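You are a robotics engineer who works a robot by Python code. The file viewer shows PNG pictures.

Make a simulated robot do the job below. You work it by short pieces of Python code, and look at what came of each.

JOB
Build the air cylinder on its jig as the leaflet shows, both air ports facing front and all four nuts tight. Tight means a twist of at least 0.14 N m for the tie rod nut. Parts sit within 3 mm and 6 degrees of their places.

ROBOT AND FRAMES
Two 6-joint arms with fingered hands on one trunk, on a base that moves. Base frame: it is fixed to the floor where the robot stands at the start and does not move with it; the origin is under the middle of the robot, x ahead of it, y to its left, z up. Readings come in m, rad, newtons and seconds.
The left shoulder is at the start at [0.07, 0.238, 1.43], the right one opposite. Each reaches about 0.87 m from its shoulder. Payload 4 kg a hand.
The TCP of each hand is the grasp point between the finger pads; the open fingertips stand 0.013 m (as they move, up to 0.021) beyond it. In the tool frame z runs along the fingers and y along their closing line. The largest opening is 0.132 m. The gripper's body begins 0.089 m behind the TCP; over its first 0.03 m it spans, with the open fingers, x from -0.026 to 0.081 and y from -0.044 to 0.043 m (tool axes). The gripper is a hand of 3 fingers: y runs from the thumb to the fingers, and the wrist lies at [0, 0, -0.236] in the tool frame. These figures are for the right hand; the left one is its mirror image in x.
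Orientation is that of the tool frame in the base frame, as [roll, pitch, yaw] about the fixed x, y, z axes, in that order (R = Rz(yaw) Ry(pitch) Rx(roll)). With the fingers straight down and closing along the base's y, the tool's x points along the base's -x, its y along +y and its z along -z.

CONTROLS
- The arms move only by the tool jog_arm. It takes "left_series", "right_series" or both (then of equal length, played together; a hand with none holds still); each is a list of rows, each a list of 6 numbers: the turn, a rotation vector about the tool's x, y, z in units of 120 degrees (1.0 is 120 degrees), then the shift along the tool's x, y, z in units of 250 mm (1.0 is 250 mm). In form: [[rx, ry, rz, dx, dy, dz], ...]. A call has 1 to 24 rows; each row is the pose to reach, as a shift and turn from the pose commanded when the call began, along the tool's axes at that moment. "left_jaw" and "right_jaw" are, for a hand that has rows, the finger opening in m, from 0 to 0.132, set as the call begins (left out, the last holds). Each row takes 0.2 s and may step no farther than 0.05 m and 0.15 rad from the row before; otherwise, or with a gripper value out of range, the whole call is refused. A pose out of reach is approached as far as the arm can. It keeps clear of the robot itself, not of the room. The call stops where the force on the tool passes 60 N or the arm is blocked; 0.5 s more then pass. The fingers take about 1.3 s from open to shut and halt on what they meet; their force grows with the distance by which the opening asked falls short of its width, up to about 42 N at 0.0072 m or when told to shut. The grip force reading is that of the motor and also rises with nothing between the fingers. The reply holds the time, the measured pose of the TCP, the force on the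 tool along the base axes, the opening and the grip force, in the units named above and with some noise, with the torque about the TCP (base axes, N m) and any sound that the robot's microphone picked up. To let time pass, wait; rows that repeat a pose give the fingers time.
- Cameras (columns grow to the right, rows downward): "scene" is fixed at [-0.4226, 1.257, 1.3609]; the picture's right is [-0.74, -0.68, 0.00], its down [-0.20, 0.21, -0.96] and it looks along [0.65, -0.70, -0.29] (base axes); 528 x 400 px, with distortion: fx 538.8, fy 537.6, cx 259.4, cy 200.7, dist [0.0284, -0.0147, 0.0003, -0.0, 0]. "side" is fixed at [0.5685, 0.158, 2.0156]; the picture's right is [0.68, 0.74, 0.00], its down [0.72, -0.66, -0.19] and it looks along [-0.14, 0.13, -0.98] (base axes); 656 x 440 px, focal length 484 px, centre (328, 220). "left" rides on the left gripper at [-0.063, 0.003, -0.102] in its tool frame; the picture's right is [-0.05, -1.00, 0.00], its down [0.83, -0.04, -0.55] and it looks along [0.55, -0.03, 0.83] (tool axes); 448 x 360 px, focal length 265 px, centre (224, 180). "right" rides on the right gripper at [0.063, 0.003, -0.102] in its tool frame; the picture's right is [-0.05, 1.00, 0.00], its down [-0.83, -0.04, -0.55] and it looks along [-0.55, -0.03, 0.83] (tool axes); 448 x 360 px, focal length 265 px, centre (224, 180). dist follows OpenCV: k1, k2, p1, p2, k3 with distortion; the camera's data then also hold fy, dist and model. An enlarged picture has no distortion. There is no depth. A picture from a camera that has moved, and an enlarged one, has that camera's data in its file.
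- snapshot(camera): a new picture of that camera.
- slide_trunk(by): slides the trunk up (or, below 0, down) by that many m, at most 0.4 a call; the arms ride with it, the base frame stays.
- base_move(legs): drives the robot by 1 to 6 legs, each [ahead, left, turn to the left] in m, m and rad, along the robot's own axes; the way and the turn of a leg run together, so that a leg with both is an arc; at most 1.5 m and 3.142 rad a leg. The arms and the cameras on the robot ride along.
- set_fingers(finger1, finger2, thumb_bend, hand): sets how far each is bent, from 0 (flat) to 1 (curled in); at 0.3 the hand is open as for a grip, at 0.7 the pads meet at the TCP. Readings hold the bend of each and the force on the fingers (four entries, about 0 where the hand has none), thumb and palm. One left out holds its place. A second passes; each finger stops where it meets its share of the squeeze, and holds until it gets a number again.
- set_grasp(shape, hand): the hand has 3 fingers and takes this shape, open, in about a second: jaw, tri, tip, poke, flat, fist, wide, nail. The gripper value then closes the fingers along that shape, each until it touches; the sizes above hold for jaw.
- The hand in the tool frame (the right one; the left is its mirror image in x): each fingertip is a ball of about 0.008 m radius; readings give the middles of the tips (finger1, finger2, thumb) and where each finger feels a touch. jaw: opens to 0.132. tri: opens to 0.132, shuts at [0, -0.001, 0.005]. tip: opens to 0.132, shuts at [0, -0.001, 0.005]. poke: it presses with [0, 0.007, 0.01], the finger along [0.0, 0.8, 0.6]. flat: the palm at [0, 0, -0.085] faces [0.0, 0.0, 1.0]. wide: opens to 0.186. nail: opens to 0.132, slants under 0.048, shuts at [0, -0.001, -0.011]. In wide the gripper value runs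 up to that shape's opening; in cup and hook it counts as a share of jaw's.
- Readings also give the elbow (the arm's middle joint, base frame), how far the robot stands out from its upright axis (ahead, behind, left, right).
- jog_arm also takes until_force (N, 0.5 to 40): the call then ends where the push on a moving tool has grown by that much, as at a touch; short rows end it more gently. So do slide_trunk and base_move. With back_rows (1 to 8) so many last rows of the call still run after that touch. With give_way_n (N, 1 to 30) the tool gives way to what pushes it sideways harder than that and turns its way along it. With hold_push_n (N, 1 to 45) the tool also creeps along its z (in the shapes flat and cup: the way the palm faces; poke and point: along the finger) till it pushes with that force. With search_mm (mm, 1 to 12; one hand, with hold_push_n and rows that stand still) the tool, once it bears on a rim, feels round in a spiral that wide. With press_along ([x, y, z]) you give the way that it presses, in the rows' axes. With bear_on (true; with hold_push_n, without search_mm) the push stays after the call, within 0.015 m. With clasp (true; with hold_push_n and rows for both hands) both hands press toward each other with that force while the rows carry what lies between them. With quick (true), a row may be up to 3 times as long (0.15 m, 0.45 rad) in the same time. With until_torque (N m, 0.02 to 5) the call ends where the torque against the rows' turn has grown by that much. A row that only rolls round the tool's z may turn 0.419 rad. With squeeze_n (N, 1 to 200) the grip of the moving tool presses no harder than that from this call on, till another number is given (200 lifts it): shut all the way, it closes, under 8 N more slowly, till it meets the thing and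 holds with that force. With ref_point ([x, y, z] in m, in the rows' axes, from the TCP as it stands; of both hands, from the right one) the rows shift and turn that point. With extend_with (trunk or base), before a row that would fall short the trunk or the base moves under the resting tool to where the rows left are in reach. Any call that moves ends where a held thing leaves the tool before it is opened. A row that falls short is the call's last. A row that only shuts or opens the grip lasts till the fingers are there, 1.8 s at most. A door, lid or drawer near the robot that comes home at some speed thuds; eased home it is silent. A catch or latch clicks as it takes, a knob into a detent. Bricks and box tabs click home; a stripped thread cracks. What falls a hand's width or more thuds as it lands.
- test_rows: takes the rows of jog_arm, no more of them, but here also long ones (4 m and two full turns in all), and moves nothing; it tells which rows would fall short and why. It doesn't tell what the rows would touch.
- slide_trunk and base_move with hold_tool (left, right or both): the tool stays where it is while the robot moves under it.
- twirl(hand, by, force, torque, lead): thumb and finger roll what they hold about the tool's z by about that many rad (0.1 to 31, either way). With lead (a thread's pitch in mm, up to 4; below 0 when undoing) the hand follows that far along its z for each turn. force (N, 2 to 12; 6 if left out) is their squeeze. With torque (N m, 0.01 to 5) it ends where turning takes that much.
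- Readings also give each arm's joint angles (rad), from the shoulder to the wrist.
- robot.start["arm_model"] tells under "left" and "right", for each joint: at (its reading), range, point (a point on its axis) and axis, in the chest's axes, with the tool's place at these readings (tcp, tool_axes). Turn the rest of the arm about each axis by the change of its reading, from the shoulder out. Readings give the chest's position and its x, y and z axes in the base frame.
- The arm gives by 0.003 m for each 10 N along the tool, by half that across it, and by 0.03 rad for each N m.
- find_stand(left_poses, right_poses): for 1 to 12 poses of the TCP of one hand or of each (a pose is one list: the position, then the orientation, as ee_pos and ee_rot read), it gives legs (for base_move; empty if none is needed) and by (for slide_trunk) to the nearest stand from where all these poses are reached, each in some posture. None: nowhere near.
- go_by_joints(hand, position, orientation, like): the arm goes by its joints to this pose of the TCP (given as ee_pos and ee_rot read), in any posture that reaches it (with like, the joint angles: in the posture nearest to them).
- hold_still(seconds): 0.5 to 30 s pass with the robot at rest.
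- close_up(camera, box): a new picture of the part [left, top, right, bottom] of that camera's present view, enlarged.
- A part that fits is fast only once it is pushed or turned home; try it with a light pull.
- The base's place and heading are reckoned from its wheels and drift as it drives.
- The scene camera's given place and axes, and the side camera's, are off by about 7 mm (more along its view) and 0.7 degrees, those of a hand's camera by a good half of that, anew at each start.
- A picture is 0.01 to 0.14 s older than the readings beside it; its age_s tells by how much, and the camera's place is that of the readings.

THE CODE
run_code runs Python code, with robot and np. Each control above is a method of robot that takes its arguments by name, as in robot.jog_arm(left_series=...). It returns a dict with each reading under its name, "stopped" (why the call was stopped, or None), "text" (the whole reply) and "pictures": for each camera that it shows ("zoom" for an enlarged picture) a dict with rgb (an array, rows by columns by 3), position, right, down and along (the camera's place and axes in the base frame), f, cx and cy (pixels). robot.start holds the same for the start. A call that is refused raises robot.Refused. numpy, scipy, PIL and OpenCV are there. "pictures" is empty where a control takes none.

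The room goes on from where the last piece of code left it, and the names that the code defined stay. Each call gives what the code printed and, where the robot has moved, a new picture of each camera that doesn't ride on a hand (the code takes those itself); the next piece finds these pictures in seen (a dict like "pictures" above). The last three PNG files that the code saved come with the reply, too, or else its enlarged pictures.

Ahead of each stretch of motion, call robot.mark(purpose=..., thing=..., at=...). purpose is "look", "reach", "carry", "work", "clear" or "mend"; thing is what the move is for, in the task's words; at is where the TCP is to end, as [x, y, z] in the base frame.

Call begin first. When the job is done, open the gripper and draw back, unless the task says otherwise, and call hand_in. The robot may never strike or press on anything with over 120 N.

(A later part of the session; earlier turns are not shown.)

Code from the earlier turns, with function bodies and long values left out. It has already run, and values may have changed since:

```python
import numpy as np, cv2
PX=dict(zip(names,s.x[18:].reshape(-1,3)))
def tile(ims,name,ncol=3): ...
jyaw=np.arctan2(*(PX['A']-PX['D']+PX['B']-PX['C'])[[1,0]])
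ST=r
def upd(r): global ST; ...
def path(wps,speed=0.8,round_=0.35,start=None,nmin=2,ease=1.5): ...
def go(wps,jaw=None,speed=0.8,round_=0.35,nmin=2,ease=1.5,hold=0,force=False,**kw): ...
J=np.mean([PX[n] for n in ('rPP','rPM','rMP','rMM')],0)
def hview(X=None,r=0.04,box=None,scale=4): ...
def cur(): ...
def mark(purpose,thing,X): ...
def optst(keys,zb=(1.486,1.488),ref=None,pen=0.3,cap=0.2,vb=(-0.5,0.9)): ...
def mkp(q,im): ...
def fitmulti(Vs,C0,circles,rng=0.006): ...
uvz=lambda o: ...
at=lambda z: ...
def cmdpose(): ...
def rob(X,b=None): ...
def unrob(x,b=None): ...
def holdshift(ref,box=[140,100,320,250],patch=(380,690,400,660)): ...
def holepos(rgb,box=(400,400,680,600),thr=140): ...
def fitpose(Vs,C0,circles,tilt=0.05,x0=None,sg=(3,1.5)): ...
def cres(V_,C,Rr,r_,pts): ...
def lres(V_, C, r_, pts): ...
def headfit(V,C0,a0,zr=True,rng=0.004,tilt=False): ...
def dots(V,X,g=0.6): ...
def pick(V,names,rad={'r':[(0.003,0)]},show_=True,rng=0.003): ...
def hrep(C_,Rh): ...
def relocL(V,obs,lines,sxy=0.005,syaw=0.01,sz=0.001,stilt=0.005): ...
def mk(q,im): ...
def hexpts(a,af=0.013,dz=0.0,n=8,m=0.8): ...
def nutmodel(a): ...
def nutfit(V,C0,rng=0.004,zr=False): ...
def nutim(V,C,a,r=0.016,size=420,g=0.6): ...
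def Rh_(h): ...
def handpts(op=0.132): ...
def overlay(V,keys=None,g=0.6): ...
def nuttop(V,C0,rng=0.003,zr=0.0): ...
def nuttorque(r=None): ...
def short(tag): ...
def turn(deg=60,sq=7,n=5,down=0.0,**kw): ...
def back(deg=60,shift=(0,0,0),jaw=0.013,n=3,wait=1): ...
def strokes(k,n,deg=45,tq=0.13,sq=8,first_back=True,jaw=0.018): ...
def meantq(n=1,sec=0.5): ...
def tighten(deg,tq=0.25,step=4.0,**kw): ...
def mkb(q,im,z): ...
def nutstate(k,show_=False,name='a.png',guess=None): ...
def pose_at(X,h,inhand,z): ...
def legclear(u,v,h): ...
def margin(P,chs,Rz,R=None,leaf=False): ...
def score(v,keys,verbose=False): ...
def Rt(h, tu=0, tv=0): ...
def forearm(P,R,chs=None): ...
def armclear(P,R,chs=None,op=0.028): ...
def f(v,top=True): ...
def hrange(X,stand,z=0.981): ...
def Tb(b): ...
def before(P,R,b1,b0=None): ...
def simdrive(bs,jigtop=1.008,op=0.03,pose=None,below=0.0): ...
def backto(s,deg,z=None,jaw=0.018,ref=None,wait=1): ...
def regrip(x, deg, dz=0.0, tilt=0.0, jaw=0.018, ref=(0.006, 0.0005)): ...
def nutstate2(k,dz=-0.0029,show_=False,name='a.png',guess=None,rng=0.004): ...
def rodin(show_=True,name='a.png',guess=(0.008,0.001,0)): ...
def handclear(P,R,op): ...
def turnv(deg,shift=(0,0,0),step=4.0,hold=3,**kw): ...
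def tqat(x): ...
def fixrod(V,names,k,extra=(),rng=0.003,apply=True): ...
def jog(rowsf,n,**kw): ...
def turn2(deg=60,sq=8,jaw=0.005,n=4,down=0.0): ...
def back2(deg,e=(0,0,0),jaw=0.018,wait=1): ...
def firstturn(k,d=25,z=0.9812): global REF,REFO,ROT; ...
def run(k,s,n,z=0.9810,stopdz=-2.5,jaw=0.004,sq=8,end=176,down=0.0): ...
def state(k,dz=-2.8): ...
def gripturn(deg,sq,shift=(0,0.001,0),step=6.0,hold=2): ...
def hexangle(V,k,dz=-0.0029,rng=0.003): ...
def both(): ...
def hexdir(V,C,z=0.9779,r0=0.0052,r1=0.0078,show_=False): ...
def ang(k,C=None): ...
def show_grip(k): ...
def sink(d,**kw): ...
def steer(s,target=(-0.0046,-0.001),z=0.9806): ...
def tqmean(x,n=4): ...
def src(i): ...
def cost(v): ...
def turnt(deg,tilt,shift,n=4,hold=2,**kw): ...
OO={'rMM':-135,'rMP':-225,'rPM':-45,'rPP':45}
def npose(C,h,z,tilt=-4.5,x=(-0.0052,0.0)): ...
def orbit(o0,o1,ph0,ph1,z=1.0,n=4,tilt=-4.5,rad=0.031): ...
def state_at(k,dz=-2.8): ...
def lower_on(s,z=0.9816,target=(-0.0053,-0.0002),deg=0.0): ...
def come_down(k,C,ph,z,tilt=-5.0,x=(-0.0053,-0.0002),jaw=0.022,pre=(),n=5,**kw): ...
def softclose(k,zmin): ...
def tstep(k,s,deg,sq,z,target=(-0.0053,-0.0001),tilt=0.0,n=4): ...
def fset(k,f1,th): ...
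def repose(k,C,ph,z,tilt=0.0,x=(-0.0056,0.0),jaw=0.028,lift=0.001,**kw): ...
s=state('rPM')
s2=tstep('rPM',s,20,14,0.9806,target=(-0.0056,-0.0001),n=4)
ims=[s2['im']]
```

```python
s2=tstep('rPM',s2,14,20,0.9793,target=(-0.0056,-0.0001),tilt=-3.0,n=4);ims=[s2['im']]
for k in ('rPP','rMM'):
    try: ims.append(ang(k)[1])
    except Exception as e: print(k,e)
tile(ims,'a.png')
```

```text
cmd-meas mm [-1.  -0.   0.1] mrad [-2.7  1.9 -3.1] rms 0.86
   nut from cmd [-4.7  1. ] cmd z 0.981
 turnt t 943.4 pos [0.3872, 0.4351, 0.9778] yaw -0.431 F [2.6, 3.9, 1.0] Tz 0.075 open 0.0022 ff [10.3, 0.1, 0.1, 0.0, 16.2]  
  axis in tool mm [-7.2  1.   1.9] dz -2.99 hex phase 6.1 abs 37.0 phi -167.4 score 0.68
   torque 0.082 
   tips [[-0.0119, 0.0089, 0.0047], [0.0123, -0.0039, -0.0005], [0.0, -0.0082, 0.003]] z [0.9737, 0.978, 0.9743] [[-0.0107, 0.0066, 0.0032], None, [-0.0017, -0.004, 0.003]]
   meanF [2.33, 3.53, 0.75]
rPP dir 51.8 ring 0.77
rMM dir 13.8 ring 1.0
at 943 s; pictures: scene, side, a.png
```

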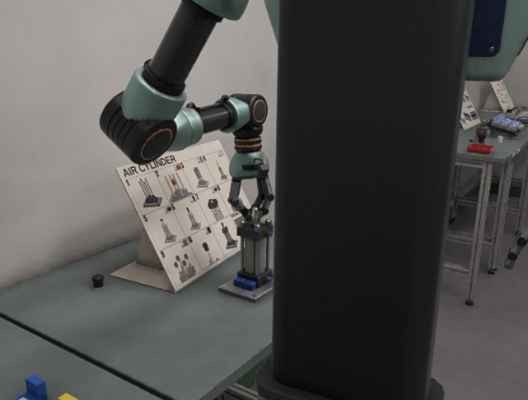

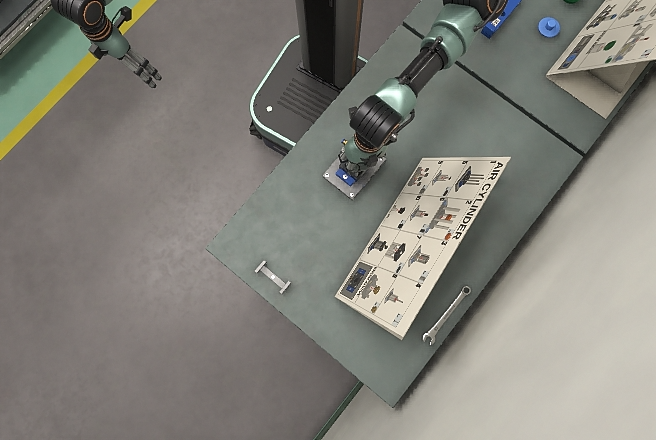

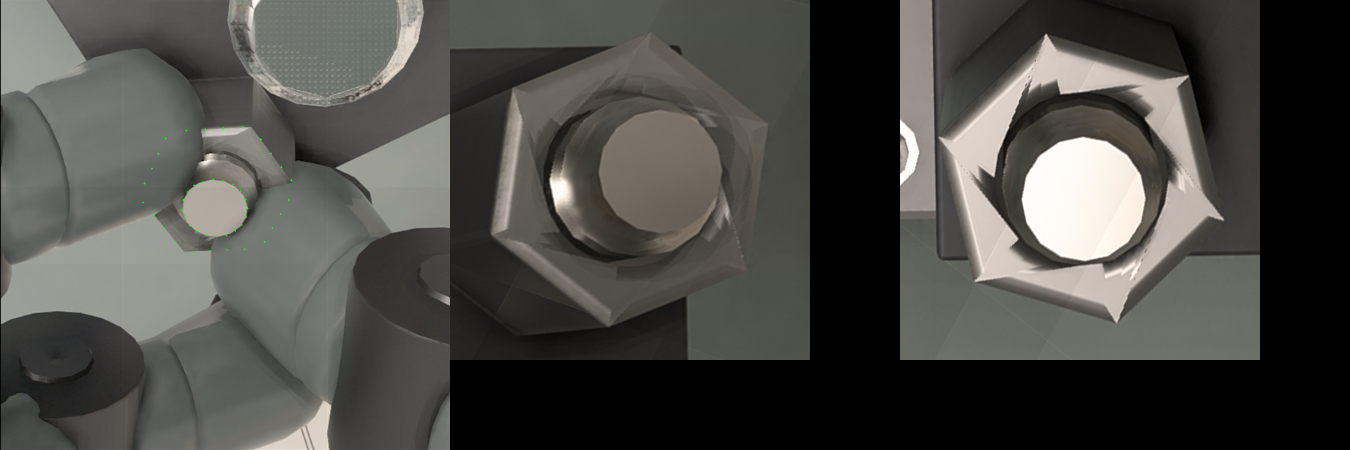

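```python
Pc,Rc_=cmdpose()
turnt(6,0,(0,0,0),n=3,squeeze_n=24);s2=show_grip('rPM');print(ST.get('left_mean force'));tile([s2['im']],'a.png')
```

```text
cmd-meas mm [-1.1 -0.7  1.2] mrad [-0.6 -0.3 -7.2] rms 0.82
 turnt t 944.5 pos [0.3876, 0.4349, 0.9788] yaw -0.538 F [4.3, 4.2, 1.8] Tz 0.102 open 0.0006 ff [13.1, 0.0, 0.1, 0.2, 21.2]  
  axis in tool mm [-7.2  1.1  2.9] dz -3.09 hex phase 9.5 abs 34.3 phi -173.5 score 0.68
   torque 0.11 
   tips [[-0.0119, 0.0089, 0.0047], [0.0114, -0.0057, -0.0002], [0.0, -0.0082, 0.003]] z [0.9746, 0.9786, 0.9754] [[-0.0104, 0.0075, 0.0054], None, [-0.0005, -0.0041, 0.0028]]
[3.88, 3.46, 1.56]
at 945 s; pictures: scene, side, a.png
```

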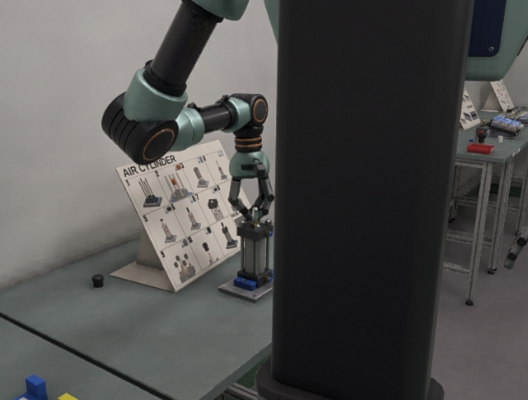

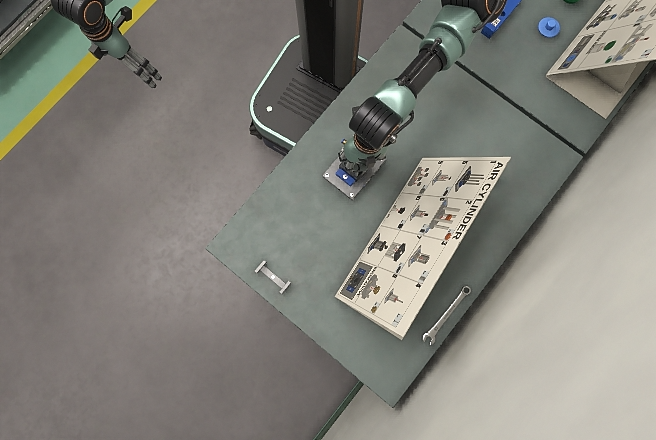

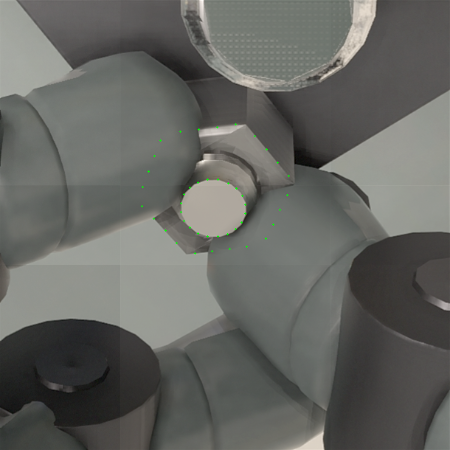

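```python
s2=tstep('rPM',s2,6,28,0.9768,target=(-0.0060,0.0),n=4);tile([s2['im']],'a.png')
```

```text
cmd-meas mm [-1.9 -1.2  0.1] mrad [-5.1  0.2 -5.8] rms 0.79
   nut from cmd [-6.2 -0.9] cmd z 0.9789
 turnt t 946.4 pos [0.3819, 0.4286, 0.9786] yaw -0.645 F [-4.9, -4.5, 0.4] Tz 0.034 open 0.0001 ff [9.1, 0.1, 0.0, 0.1, 0.0]  stopped in row 6 (left hand): the held thing left the tool; the commanded pose is now the measured one
  axis in tool mm [-9.1 -0.5  2.6] dz -2.78 hex phase 29.7 abs 48.4 phi -179.7 score 0.19
   torque 0.01 
   tips [[-0.0117, 0.0004, 0.003], [0.0123, -0.0142, -0.0032], [0.0003, 0.0142, -0.0065]] z [0.9757, 0.9808, 0.986] [[-0.0088, 0.0008, 0.0018], None, None]
   meanF [1.74, -4.86, 2.34]
at 948 s; pictures: scene, side, a.png
```

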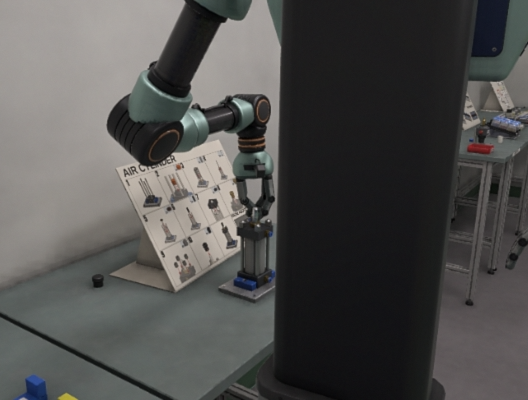

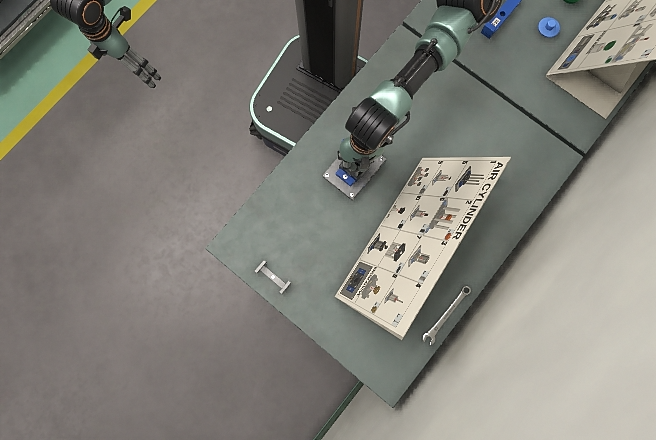

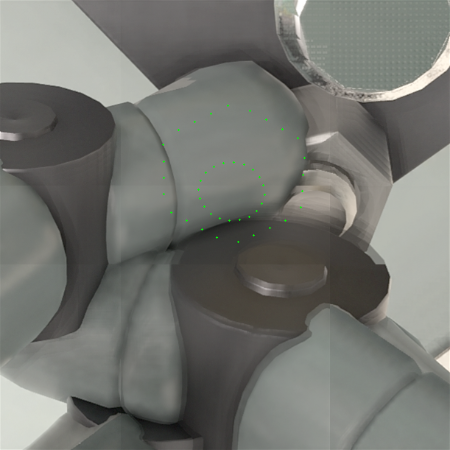

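```python
def recover(k,ph):
    P,R=cur();mark('mend','nut',P+[0,0,0.016])
    upd(robot.set_fingers(hand='left',finger1=0.62,finger2=0.6));short('release')
    P,R=cur();up=R.T@[0,0,1.0]
    upd(robot.jog_arm(left_series=[[0,0,0,*map(float,(up*d+[0.0,e,0])/0.25)] for d,e in ((0.005,0),(0.012,-0.002),(0.017,-0.006))]));short('lift')
    go([npose(PX[k],OO[k]+ph-360,0.996,tilt=0)],jaw=0.026,speed=0.4,hold=1,squeeze_n=8)
def allangles(keys=('rPM','rPP','rMP','rMM'),first=()):
    ims=list(first);out={}
    for k in keys:
        try: out[k],im=ang(k);ims.append(im)
        except Exception as e: print(k,'not in view')
    tile(ims,'a.png');return out
recover('rPM',196)
s=state_at('rPM');allangles(first=[s['im']])
```

```text
release t 949.3 pos [0.3839, 0.43, 0.9767] yaw -0.644 F [-0.5, -0.7, 0.7] Tz 0.015 open 0.0056 ff [0.0, 0.0, 0.1, 0.1, 0.0]  
lift t 950.3 pos [0.3886, 0.4344, 0.9946] yaw -0.644 F [-0.2, 0.3, 0.3] Tz 0.001 open 0.0061 ff [0.0, 0.0, 0.1, 0.0, 0.0]  
t 951.9 stop None pos [0.3852, 0.4377, 0.997] rot [3.14, -0.003, -0.377] F [-1.0, -1.0, 0.8] T [0.0, 0.03, 0.0] open 0.0244 grip 0.1
   ff [0.0, 0.0, 0.0, 0.0, 0.1, 0.0] tips [[-0.0115, 0.0213, 0.0058], [0.012, 0.0212, 0.007], [0.0002, -0.0223, 0.004]] q [-0.155, 0.572, 0.0, 1.92, 0.567, -1.705, -0.487] chest [-0.077, 0.685, 1.4861]
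   >> left joints allow a turn about the tool's z of: [2.443, -3.491]
  axis in tool mm [-4.2  0.5 21. ] dz -2.84 hex phase -0.7 abs 33.3 phi -164.3 score 0.74
rPM dir 33.2 ring 0.92
rPP dir 51.7 ring 0.78
rMP dir 33.9 ring 0.67
rMM dir 13.8 ring 1.0
at 952 s; pictures: scene, side, a.png
```

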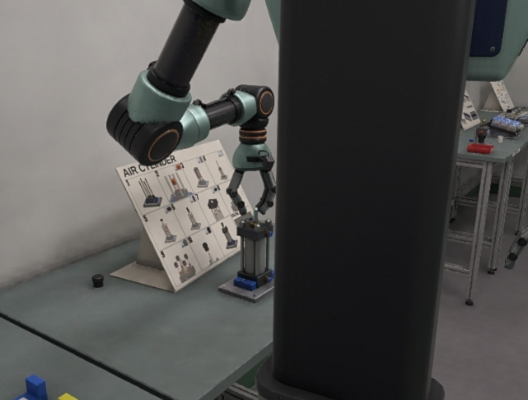

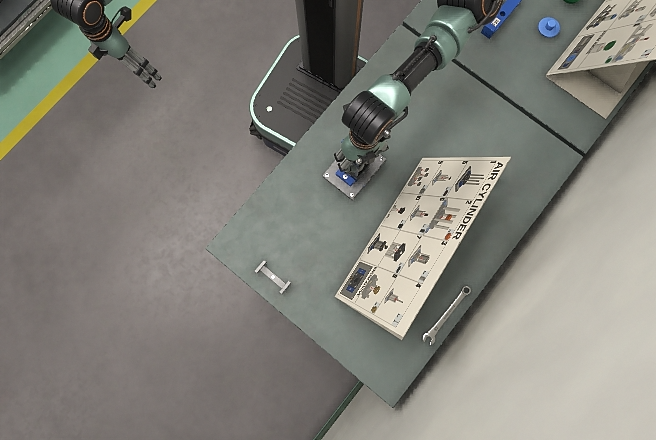

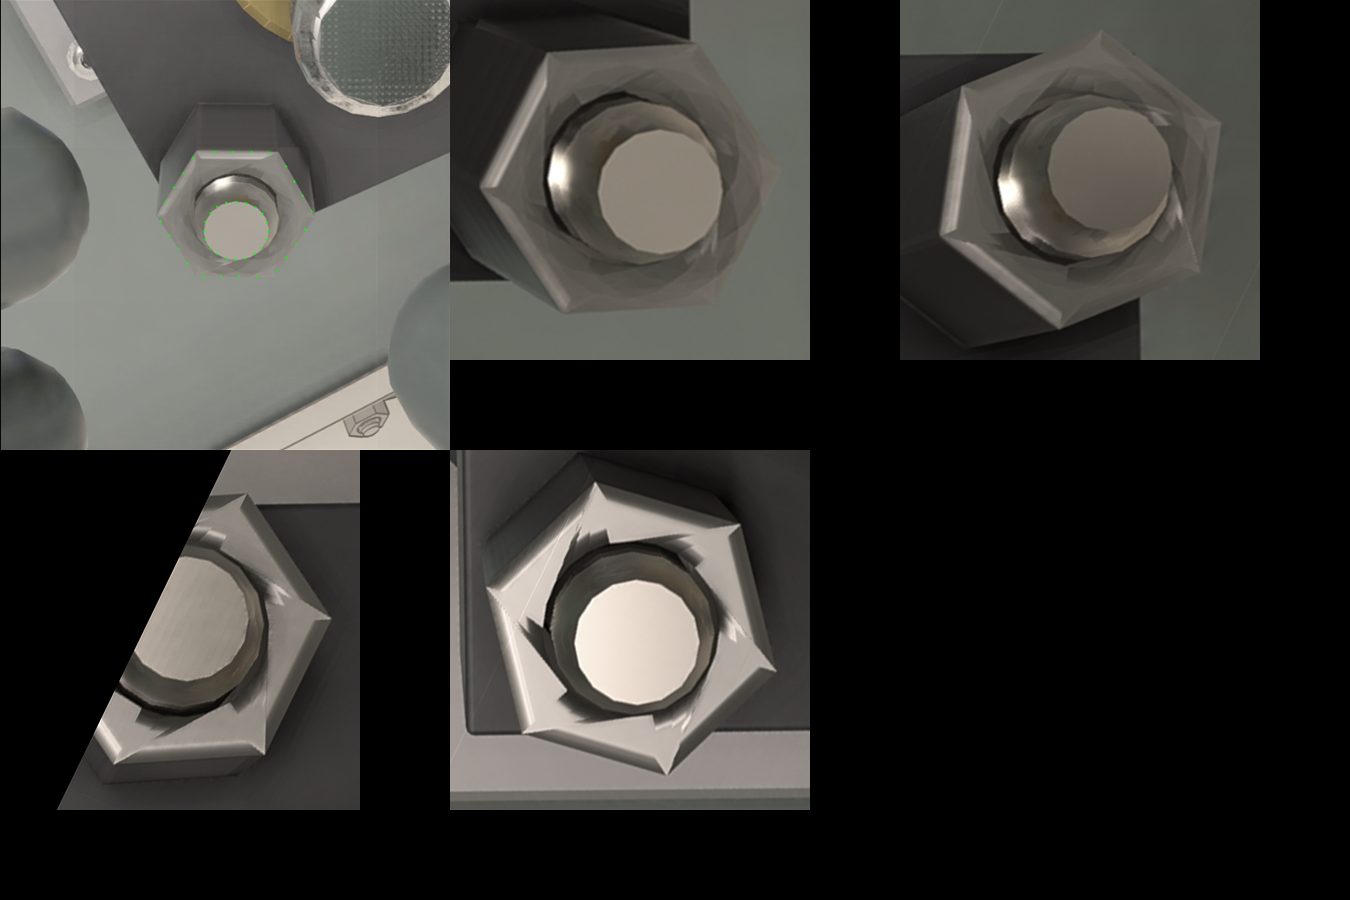

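```python
mark('reach','second nut',npose(PX['rPM'],-45+196-360,0.9803)[0])
come_down('rPM',s['C'],196,0.9804,tilt=-1.0,x=(-0.0055,-0.0001),jaw=0.02)
s,s2=softclose('rPM',0.9797);cmdpose()
```

```text
cmd-meas mm [-0.7 -0.2 -2. ] mrad [-0.9  3.9 -2.1] rms 0.75
down t 953.3 pos [0.3852, 0.4356, 0.9804] yaw -0.378 F [-0.2, 0.1, -0.3] Tz -0.03 open 0.0191 ff [0.0, 0.0, 0.0, 0.1, 0.1]  
  axis in tool mm [-5.4 -0.3  4.4] dz -3.08 hex phase -0.0 abs 34.0 phi -164.4 score 0.74
   torque -0.03 
[0.37578795 0.42135822 0.9804    ] None
soft t 954.6 pos [0.3856, 0.4361, 0.9806] yaw -0.378 F [0.2, 0.9, 0.7] Tz 0.005 open 0.0013 ff [4.5, 0.0, 0.0, 0.0, 5.5]  
  axis in tool mm [-5.6  0.1  4.6] dz -2.99 hex phase 1.0 abs 34.9 phi -164.4 score 0.69
   torque 0.005 
   tips [[-0.0121, 0.0092, 0.0061], [0.0128, 0.0039, 0.0037], [0.0003, -0.011, 0.0033]] z [0.9747, 0.977, 0.9771] [[-0.0108, 0.0064, 0.0057], None, [-0.0034, -0.0055, 0.0037]]
cmd-meas mm [ 0.8  0.2 -0.2] mrad [ 1.8 -3.6  1.6] rms 0.74
at 955 s; pictures: scene, side, a.png
```

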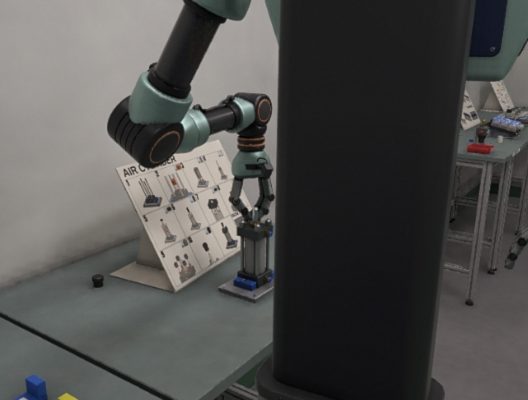

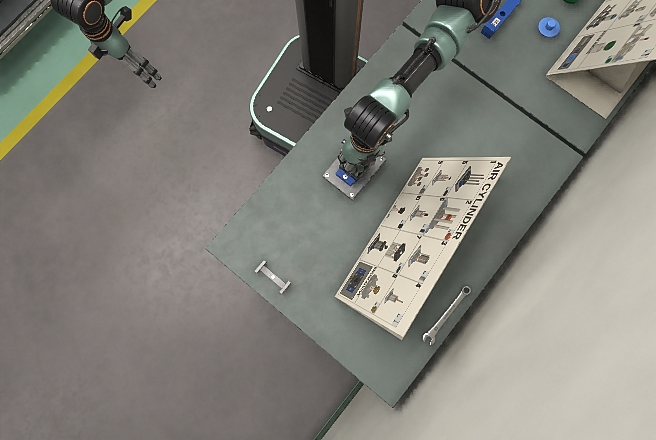

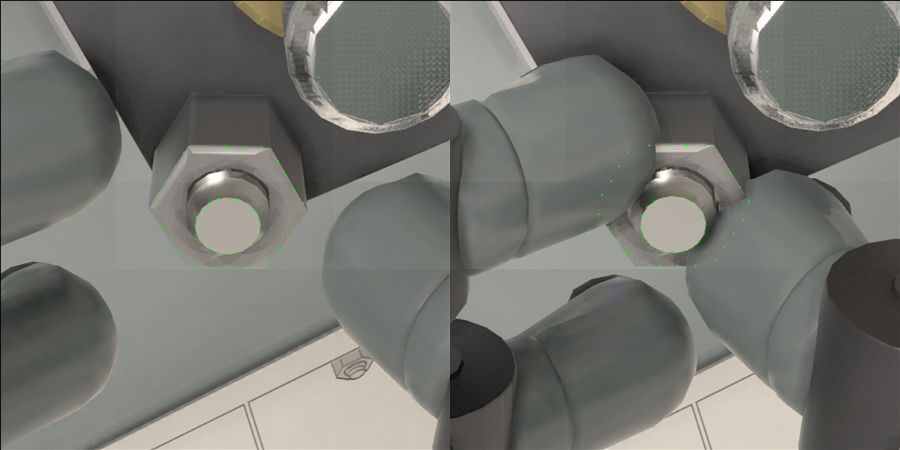

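```python
mark('work','second nut: tighten it again',np.r_[PX['rPM'][:2],0.980])
def brisk(k,deg,sq,wait=1,**kw):
    n=int(np.ceil(deg/23.5))
    rows=[[0,0,0,0,0,0]]*wait+[[0,0,deg/120*i/n,0,0,0] for i in range(1,n+1)]
    upd(robot.jog_arm(left_series=rows,ref_point=[-0.0056,0,0],squeeze_n=sq,**kw));short(' brisk')
    return show_grip(k)
s2=brisk('rPM',18,20);tile([s2['im']],'a.png')
```

```text
brisk t 955.5 pos [0.3853, 0.4355, 0.9807] yaw -0.691 F [2.4, 1.5, 0.6] Tz 0.135 open 0.0005 ff [12.6, 0.0, 0.0, 0.0, 17.3]  
  axis in tool mm [-6.2  1.2  4.7] dz -2.96 hex phase 11.0 abs 27.0 phi 177.7 score 0.7
   torque 0.135 
   tips [[-0.0121, 0.0109, 0.0061], [0.0121, -0.002, 0.0011], [0.0001, -0.0087, 0.0045]] z [0.9747, 0.9797, 0.976] [[-0.0102, 0.008, 0.0058], None, [-0.0011, -0.0036, 0.0041]]
at 955 s; pictures: scene, side, a.png
```

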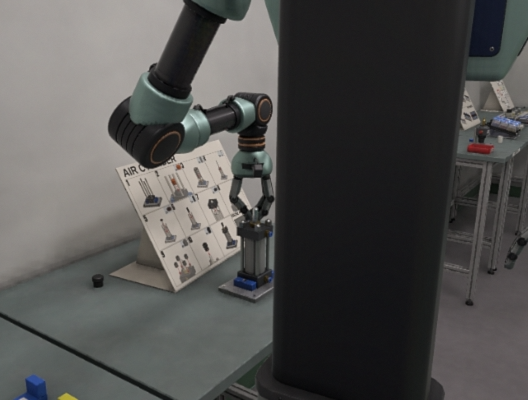

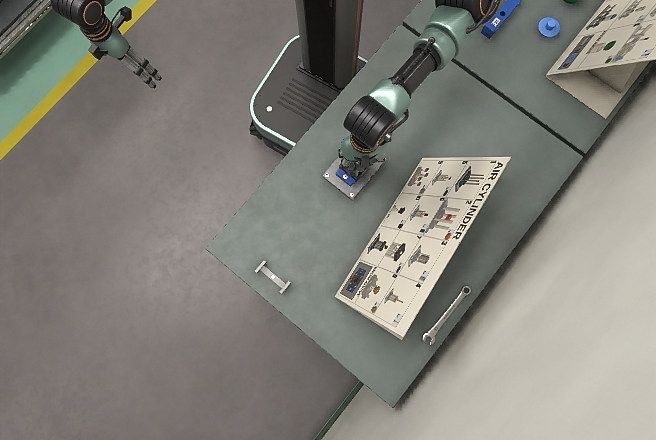

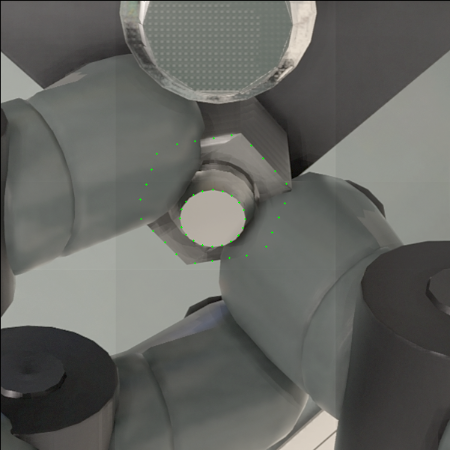

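```python
s2=brisk('rPM',7,27);tile([s2['im']],'a.png')
```

```text
brisk t 956.3 pos [0.3853, 0.4305, 0.9825] yaw -0.815 F [3.8, -3.4, 4.5] Tz 0.022 open 0.0006 ff [14.3, 0.0, 0.0, 0.0, 30.9]  
  axis in tool mm [-9.3 -0.4  6.4] dz -3.06 hex phase 15.3 abs 24.2 phi 170.6 score 0.46
   torque 0.026 
   tips [[-0.0115, 0.0088, 0.006], [0.0118, -0.0029, 0.0], [-0.0001, -0.0052, 0.002]] z [0.9765, 0.9826, 0.9804] [[-0.0117, 0.006, 0.006], None, [-0.0023, -0.005, 0.0073]]
at 956 s; pictures: scene, side, a.png
```

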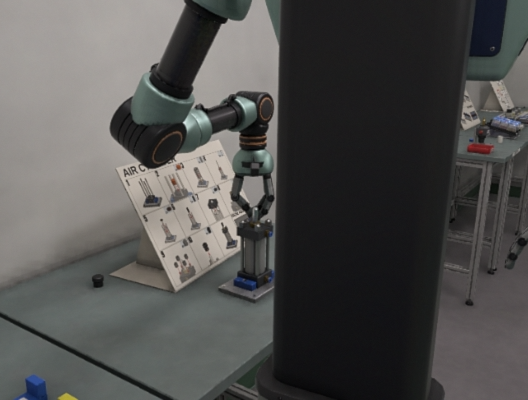

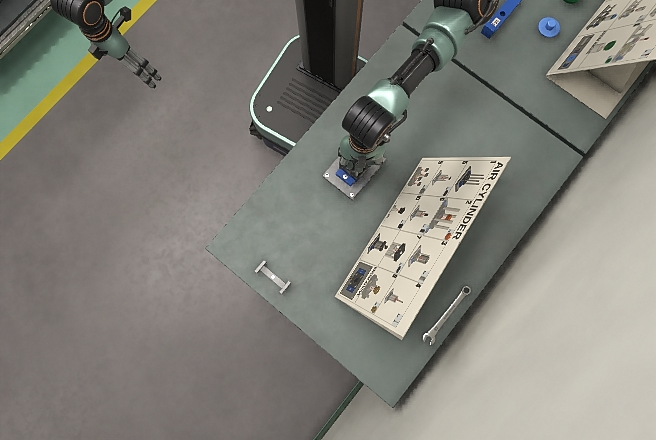

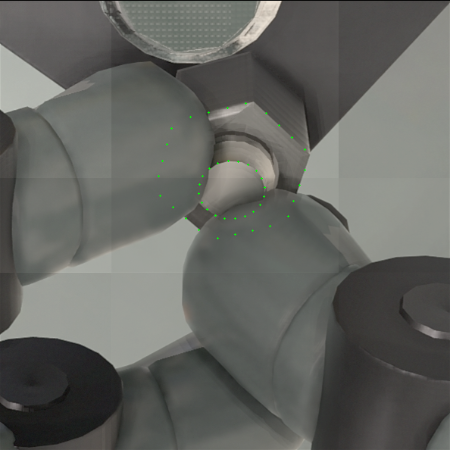

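```python
P,R=cur();mark('clear','second nut',P)
upd(robot.jog_arm(left_series=[[0,0,0,0,0,-0.001/0.25]]*2,left_jaw=0.03,squeeze_n=8));short('open')
s=state('rPM');a1,im1=ang('rPM',s['C']);tile([s['im'],im1],'a.png');print(cur()[0]);cmdpose()
```

```text
open t 957.2 pos [0.3848, 0.4342, 0.9823] yaw -0.815 F [-0.3, 0.3, 0.1] Tz -0.0 open 0.0181 ff [0.1, 0.1, 0.0, 0.0, 0.1]  
  axis in tool mm [-5.8  0.6  6.3] dz -2.83 hex phase 16.1 abs 25.0 phi 170.6 score 0.77
   torque 0.0 
rPM dir 25.1 ring 0.93
[0.37540465 0.41995356 0.9823    ]
cmd-meas mm [ 0.2  0.5 -0.5] mrad [ 0.5 -0.7  2.1] rms 1.55
at 957 s; pictures: scene, side, a.png
```

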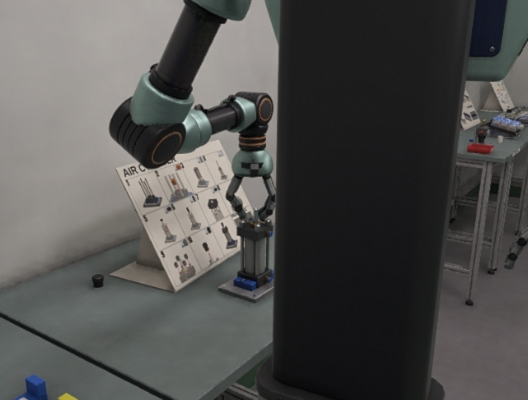

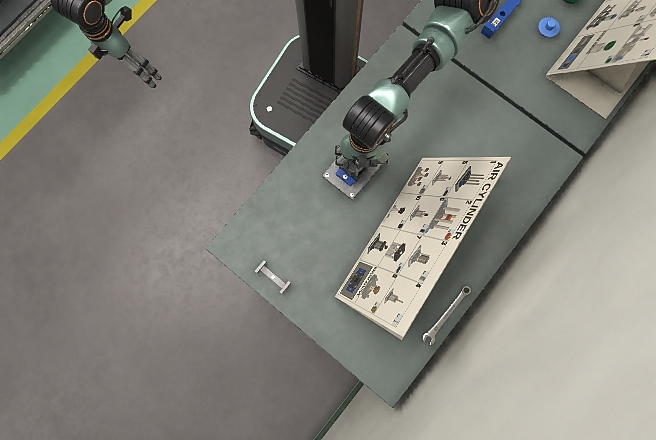

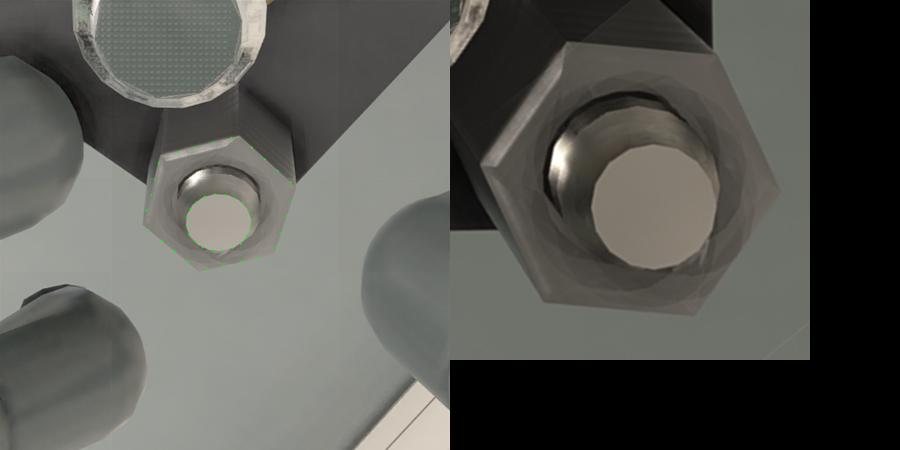

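```python
mark('work','second nut: tighten it again',np.r_[PX['rPM'][:2],0.980])
repose('rPM',s['C'],187.5,0.9808,tilt=-2.0,lift=0.0,jaw=0.024,x=(-0.0047,-0.0001))
s,s2=softclose('rPM',0.9799);cmdpose()
```

```text
cmd-meas mm [ 0.2  0.5 -0.5] mrad [ 0.5 -0.7  2.1] rms 1.55
open t 958.7 pos [0.3853, 0.436, 0.9801] yaw -0.523 F [0.4, -0.5, -0.2] Tz -0.011 open 0.0235 ff [0.0, 0.1, 0.0, 0.0, 0.0]  
  axis in tool mm [-5.1 -0.   4.1] dz -2.9 hex phase -0.9 abs 24.8 phi -172.7 score 0.78
   torque -0.011 
[0.37588318 0.42175938 0.9801    ] None
soft t 960.2 pos [0.3843, 0.4358, 0.9803] yaw -0.525 F [1.7, 0.6, 0.2] Tz 0.008 open 0.0019 ff [5.2, 0.1, 0.0, 0.1, 6.3]  
  axis in tool mm [-4.8  0.8  4.3] dz -3.03 hex phase -0.8 abs 24.8 phi -172.8 score 0.76
   torque 0.005 
   tips [[-0.0122, 0.0113, 0.0059], [0.0124, 0.0039, 0.004], [-0.0001, -0.0119, 0.0038]] z [0.9748, 0.9764, 0.9761] [[-0.0087, 0.0057, 0.0063], None, [-0.0032, -0.0066, 0.0045]]
cmd-meas mm [ 0.2 -0.2  0.4] mrad [ 3.8 -0.9 -0.2] rms 0.89
at 960 s; pictures: scene, side, a.png
```

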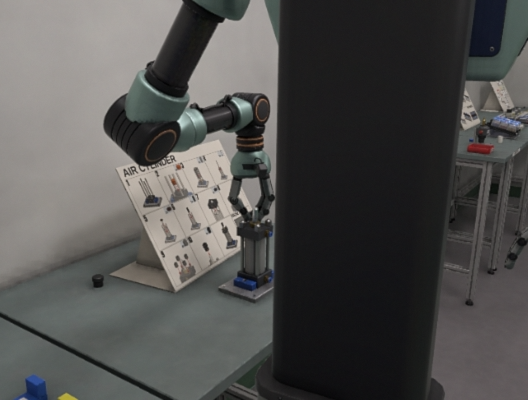

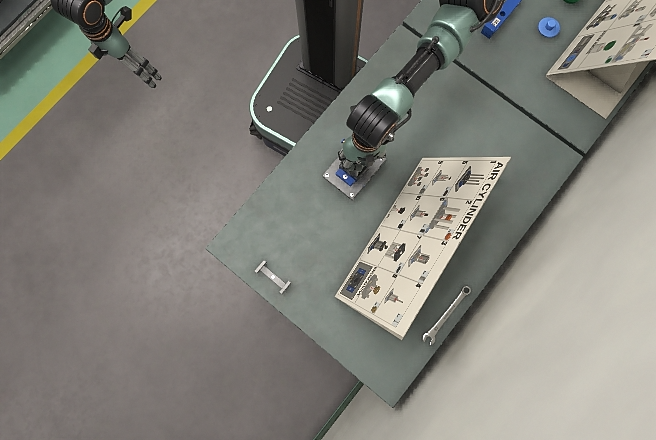

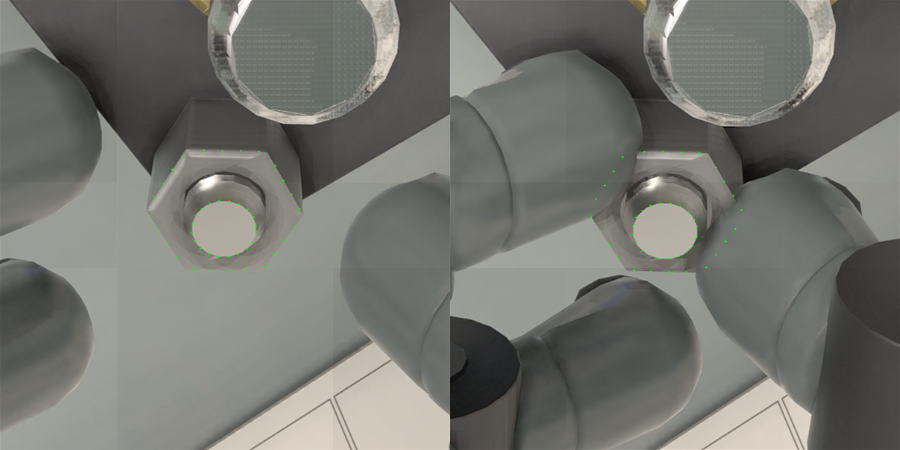

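```python
s2=brisk('rPM',17,26);tile([s2['im']],'a.png')
```

```text
brisk t 961.3 pos [0.3854, 0.4355, 0.9803] yaw -0.816 F [2.6, 3.6, 1.1] Tz 0.084 open 0.0018 ff [15.5, 0.0, 0.1, 0.0, 21.4]  
  axis in tool mm [-5.   1.8  4.3] dz -2.97 hex phase 8.9 abs 17.8 phi 170.5 score 0.62
   torque 0.083 
   tips [[-0.0121, 0.0094, 0.0057], [0.0113, -0.0057, -0.0014], [0.0003, -0.0081, 0.0025]] z [0.9748, 0.9816, 0.9776] [[-0.0117, 0.0066, 0.0051], None, [-0.0003, -0.0038, 0.0023]]
at 961 s; pictures: scene, side, a.png
```

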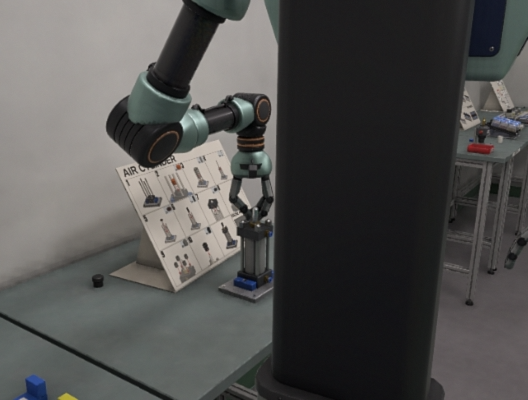

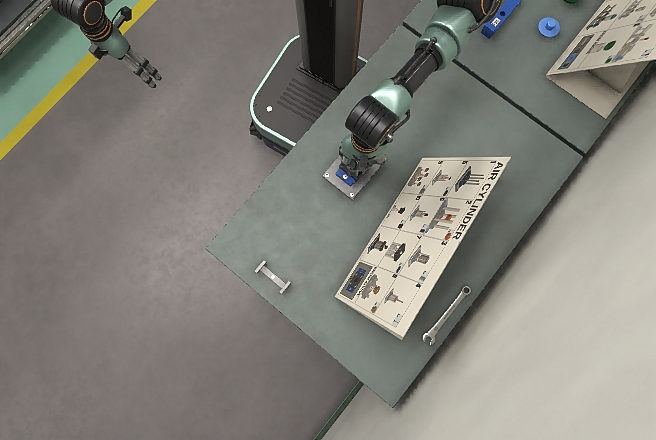

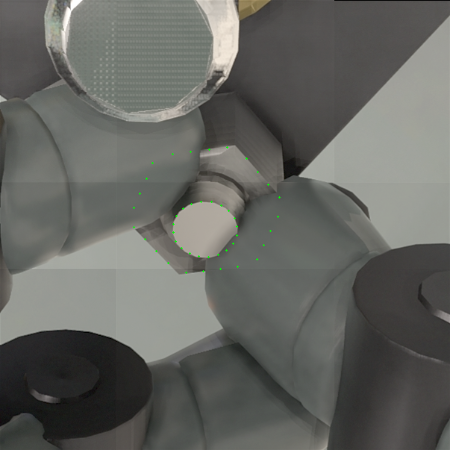

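```python
P,R=cur();mark('clear','second nut',P+[0,0,0.002])
upd(robot.jog_arm(left_series=[[0,0,0,0,0,-0.001/0.25]]*2,left_jaw=0.026,squeeze_n=8));short('open')
s=state('rPM');a1,im1=ang('rPM',s['C']);tile([s['im'],im1],'a.png');print(cur()[0])
```

```text
open t 962.6 pos [0.3849, 0.4344, 0.9807] yaw -0.822 F [-0.3, 0.6, 0.6] Tz -0.009 open 0.0258 ff [0.0, 0.1, 0.0, 0.0, 0.0]  
  axis in tool mm [-5.4  0.5  4.7] dz -2.89 hex phase 10.6 abs 19.1 phi 170.2 score 0.79
   torque -0.009 
rPM dir 18.7 ring 0.93
[0.37550226 0.42015473 0.9807    ]
at 963 s; pictures: scene, side, a.png
```

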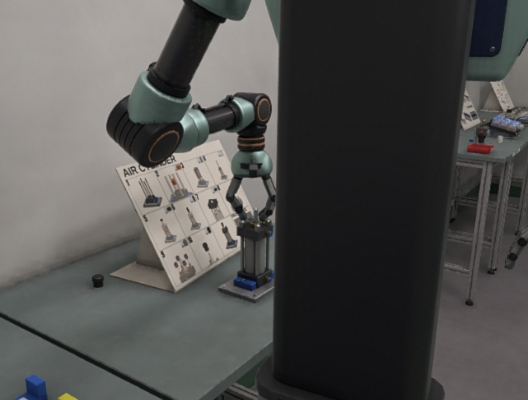

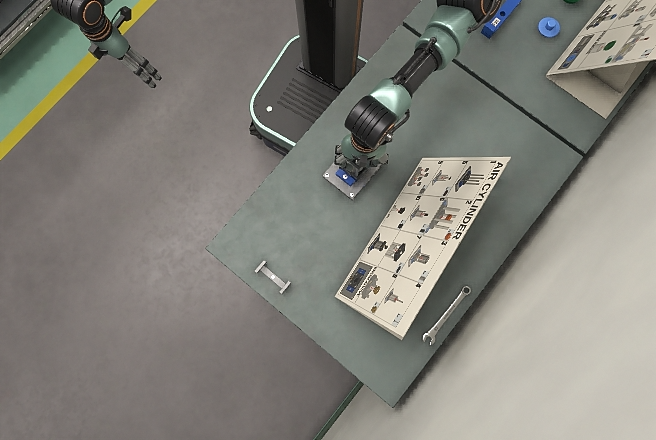

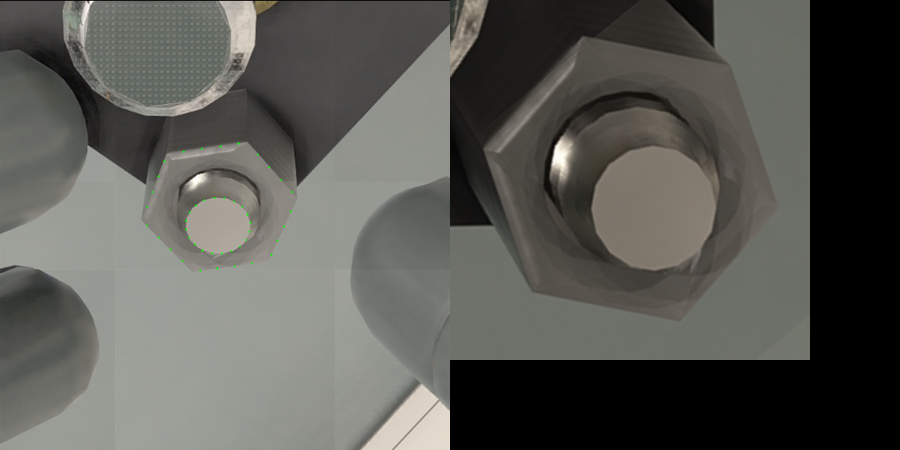

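```python
def goto_nut(k0,k1,ph0,ph1,tilt=-2.0,jaw=0.022,name='nut',via=None):
    P,R=cur();o0,o1=OO[k0],OO[k1];n=max(4,int(abs(o1-o0)/22.5))
    arc_=[]
    for t in np.linspace(0,1,n+1)[1:-1]:
        o=o0+(o1-o0)*t;C=J[:2]+0.031*np.array([np.cos(np.radians(o)+jyaw),np.sin(np.radians(o)+jyaw)])
        arc_.append(npose(C,o+ph0+(ph1-ph0)*t-360,1.002,tilt))
    h1=o1+ph1-360
    wps=[(np.r_[P[:2],0.999],R)]+arc_+[npose(PX[k1],h1,1.0,tilt),npose(PX[k1],h1,0.992,tilt)]
    pp=path(wps,0.6,0.25);cl=np.array([handclear(*p_,jaw) for p_ in pp[1:]]).min(0);print('clear',cl,len(pp))
    assert cl.min()>0.002
    mark('reach',name,npose(PX[k1],h1,0.9805,tilt)[0])
    return go(wps,jaw=jaw,speed=0.6,round_=0.25,squeeze_n=8)
r=goto_nut('rPM','rMM',170,206,name='third nut (final round)')
s=state_at('rMM');A=allangles(('rMM','rPM','rPP','rMP'),first=[s['im']])
```

```text
clear [0.0123 0.014  0.0056 0.0171 0.0273 0.0073] 14
t 965.8 stop None pos [0.3388, 0.4272, 0.9944] rot [3.106, 0.0, -1.77] F [0.2, 0.2, -0.2] T [0.02, 0.0, 0.0] open 0.0218 grip 0.0
   ff [0.0, 0.0, 0.0, 0.1, 0.0, 0.0] tips [[-0.0124, 0.0188, 0.0056], [0.0125, 0.0184, 0.0051], [0.0001, -0.0199, 0.0039]] q [-0.133, 0.405, 0.0, 1.95, 0.447, -1.798, -1.908] chest [-0.0763, 0.684, 1.4859]
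   >> left joints allow a turn about the tool's z of: [1.047, -4.887]
  axis in tool mm [-4.8 -0.5 18.4] dz -2.63 hex phase -0.7 abs 13.5 phi -154.1 score 0.89
rMM dir 13.8 ring 0.96
rPM dir 18.9 ring 0.71
rPP dir 51.8 ring 0.99
rMP dir 33.7 ring 1.0
at 966 s; pictures: scene, side, a.png
```

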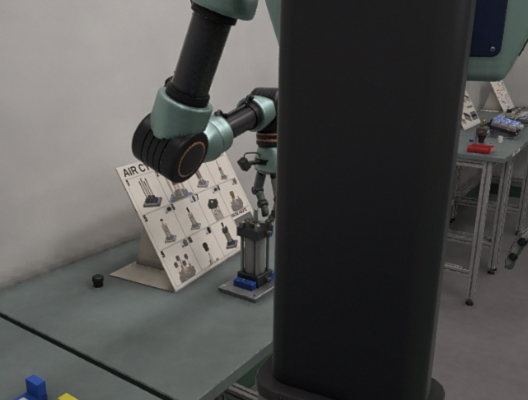

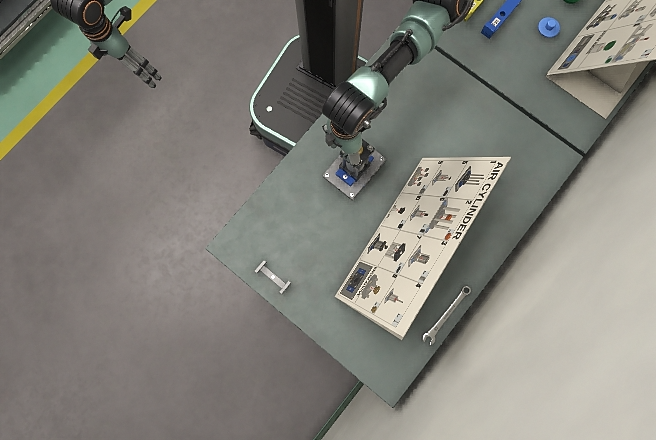

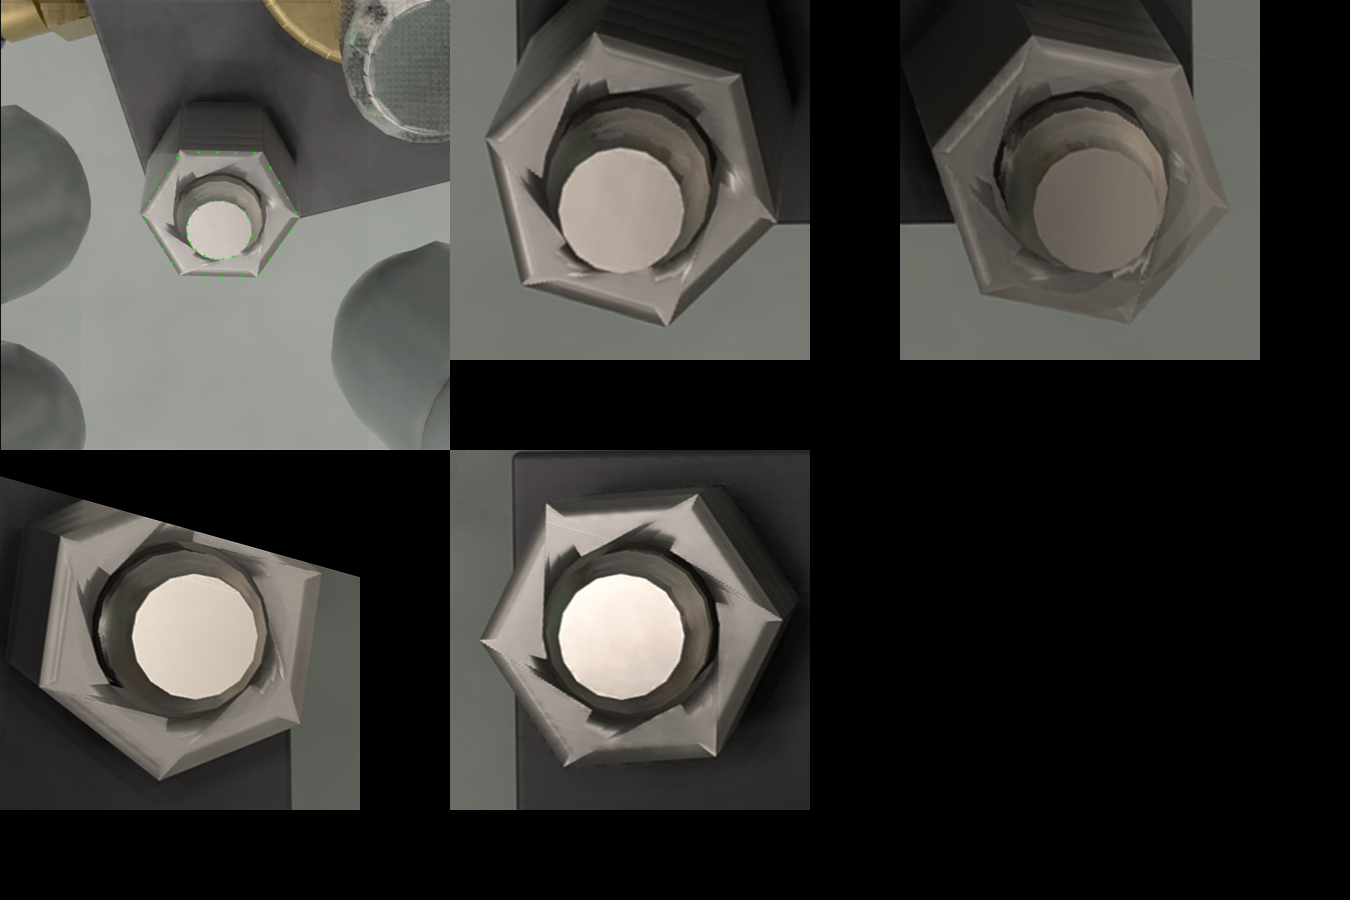

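```python
V=hview(box=[40,0,420,300],scale=4)
xr=fixrod(V,['rMM','rPM','rMP'],'rMM',apply=False);P,R=cur();print(P,'true TCP z',round(0.981-(R@xr)[2],4))
come_down('rMM',s['C'],206,0.9810,tilt=-2.0,x=(-0.0048,-0.0001),jaw=0.022)
s,s2=softclose('rMM',0.9799);cmdpose()
```

```text
reloc [0.0001, -0.0003, -0.0016, 0.0004, -0.0005, -0.0011] sd [0.0001, 0.0001, 0.0004, 0.004, 0.0039, 0.0033] res [[-0.4, -1.0], [0.5, 0.2], [-0.1, 0.6]]
rod top in tool [-5.6 -0.2 12. ] rod axis in tool [-0.0004  0.0351 -0.9994]
[0.32949126 0.4124063  0.9944    ] true TCP z 0.993
cmd-meas mm [-1.  -0.1 -1.4] mrad [-3.1 -1.6 -4.1] rms 0.86
down t 966.9 pos [0.3397, 0.4257, 0.9818] yaw -1.768 F [-0.7, -0.1, 0.1] Tz 0.016 open 0.0218 ff [0.1, 0.0, 0.0, 0.1, 0.1]  
  axis in tool mm [-4.9  0.7  5.8] dz -2.72 hex phase -0.3 abs 14.1 phi -153.9 score 0.84
   torque 0.017 
[0.33040906 0.41091713 0.9818    ] None
soft t 968.4 pos [0.3398, 0.4254, 0.9819] yaw -1.767 F [0.6, -0.4, 0.5] Tz 0.004 open 0.0074 ff [1.9, 0.1, 0.0, 0.0, 2.4]  
  axis in tool mm [-5.3  0.8  5.9] dz -2.98 hex phase -1.3 abs 13.0 phi -153.9 score 0.76
   torque 0.003 
   tips [[-0.0121, 0.0129, 0.0045], [0.0119, 0.0059, 0.0043], [-0.0002, -0.0121, 0.0031]] z [0.9779, 0.9778, 0.9784] [[-0.0084, 0.0071, 0.0048], None, [-0.0028, -0.0051, 0.0051]]
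cmd-meas mm [-1.4  1.9 -0.6] mrad [ 1.8 -1.6 -6.2] rms 0.72
at 968 s; pictures: scene, side, c.png, a.png
```

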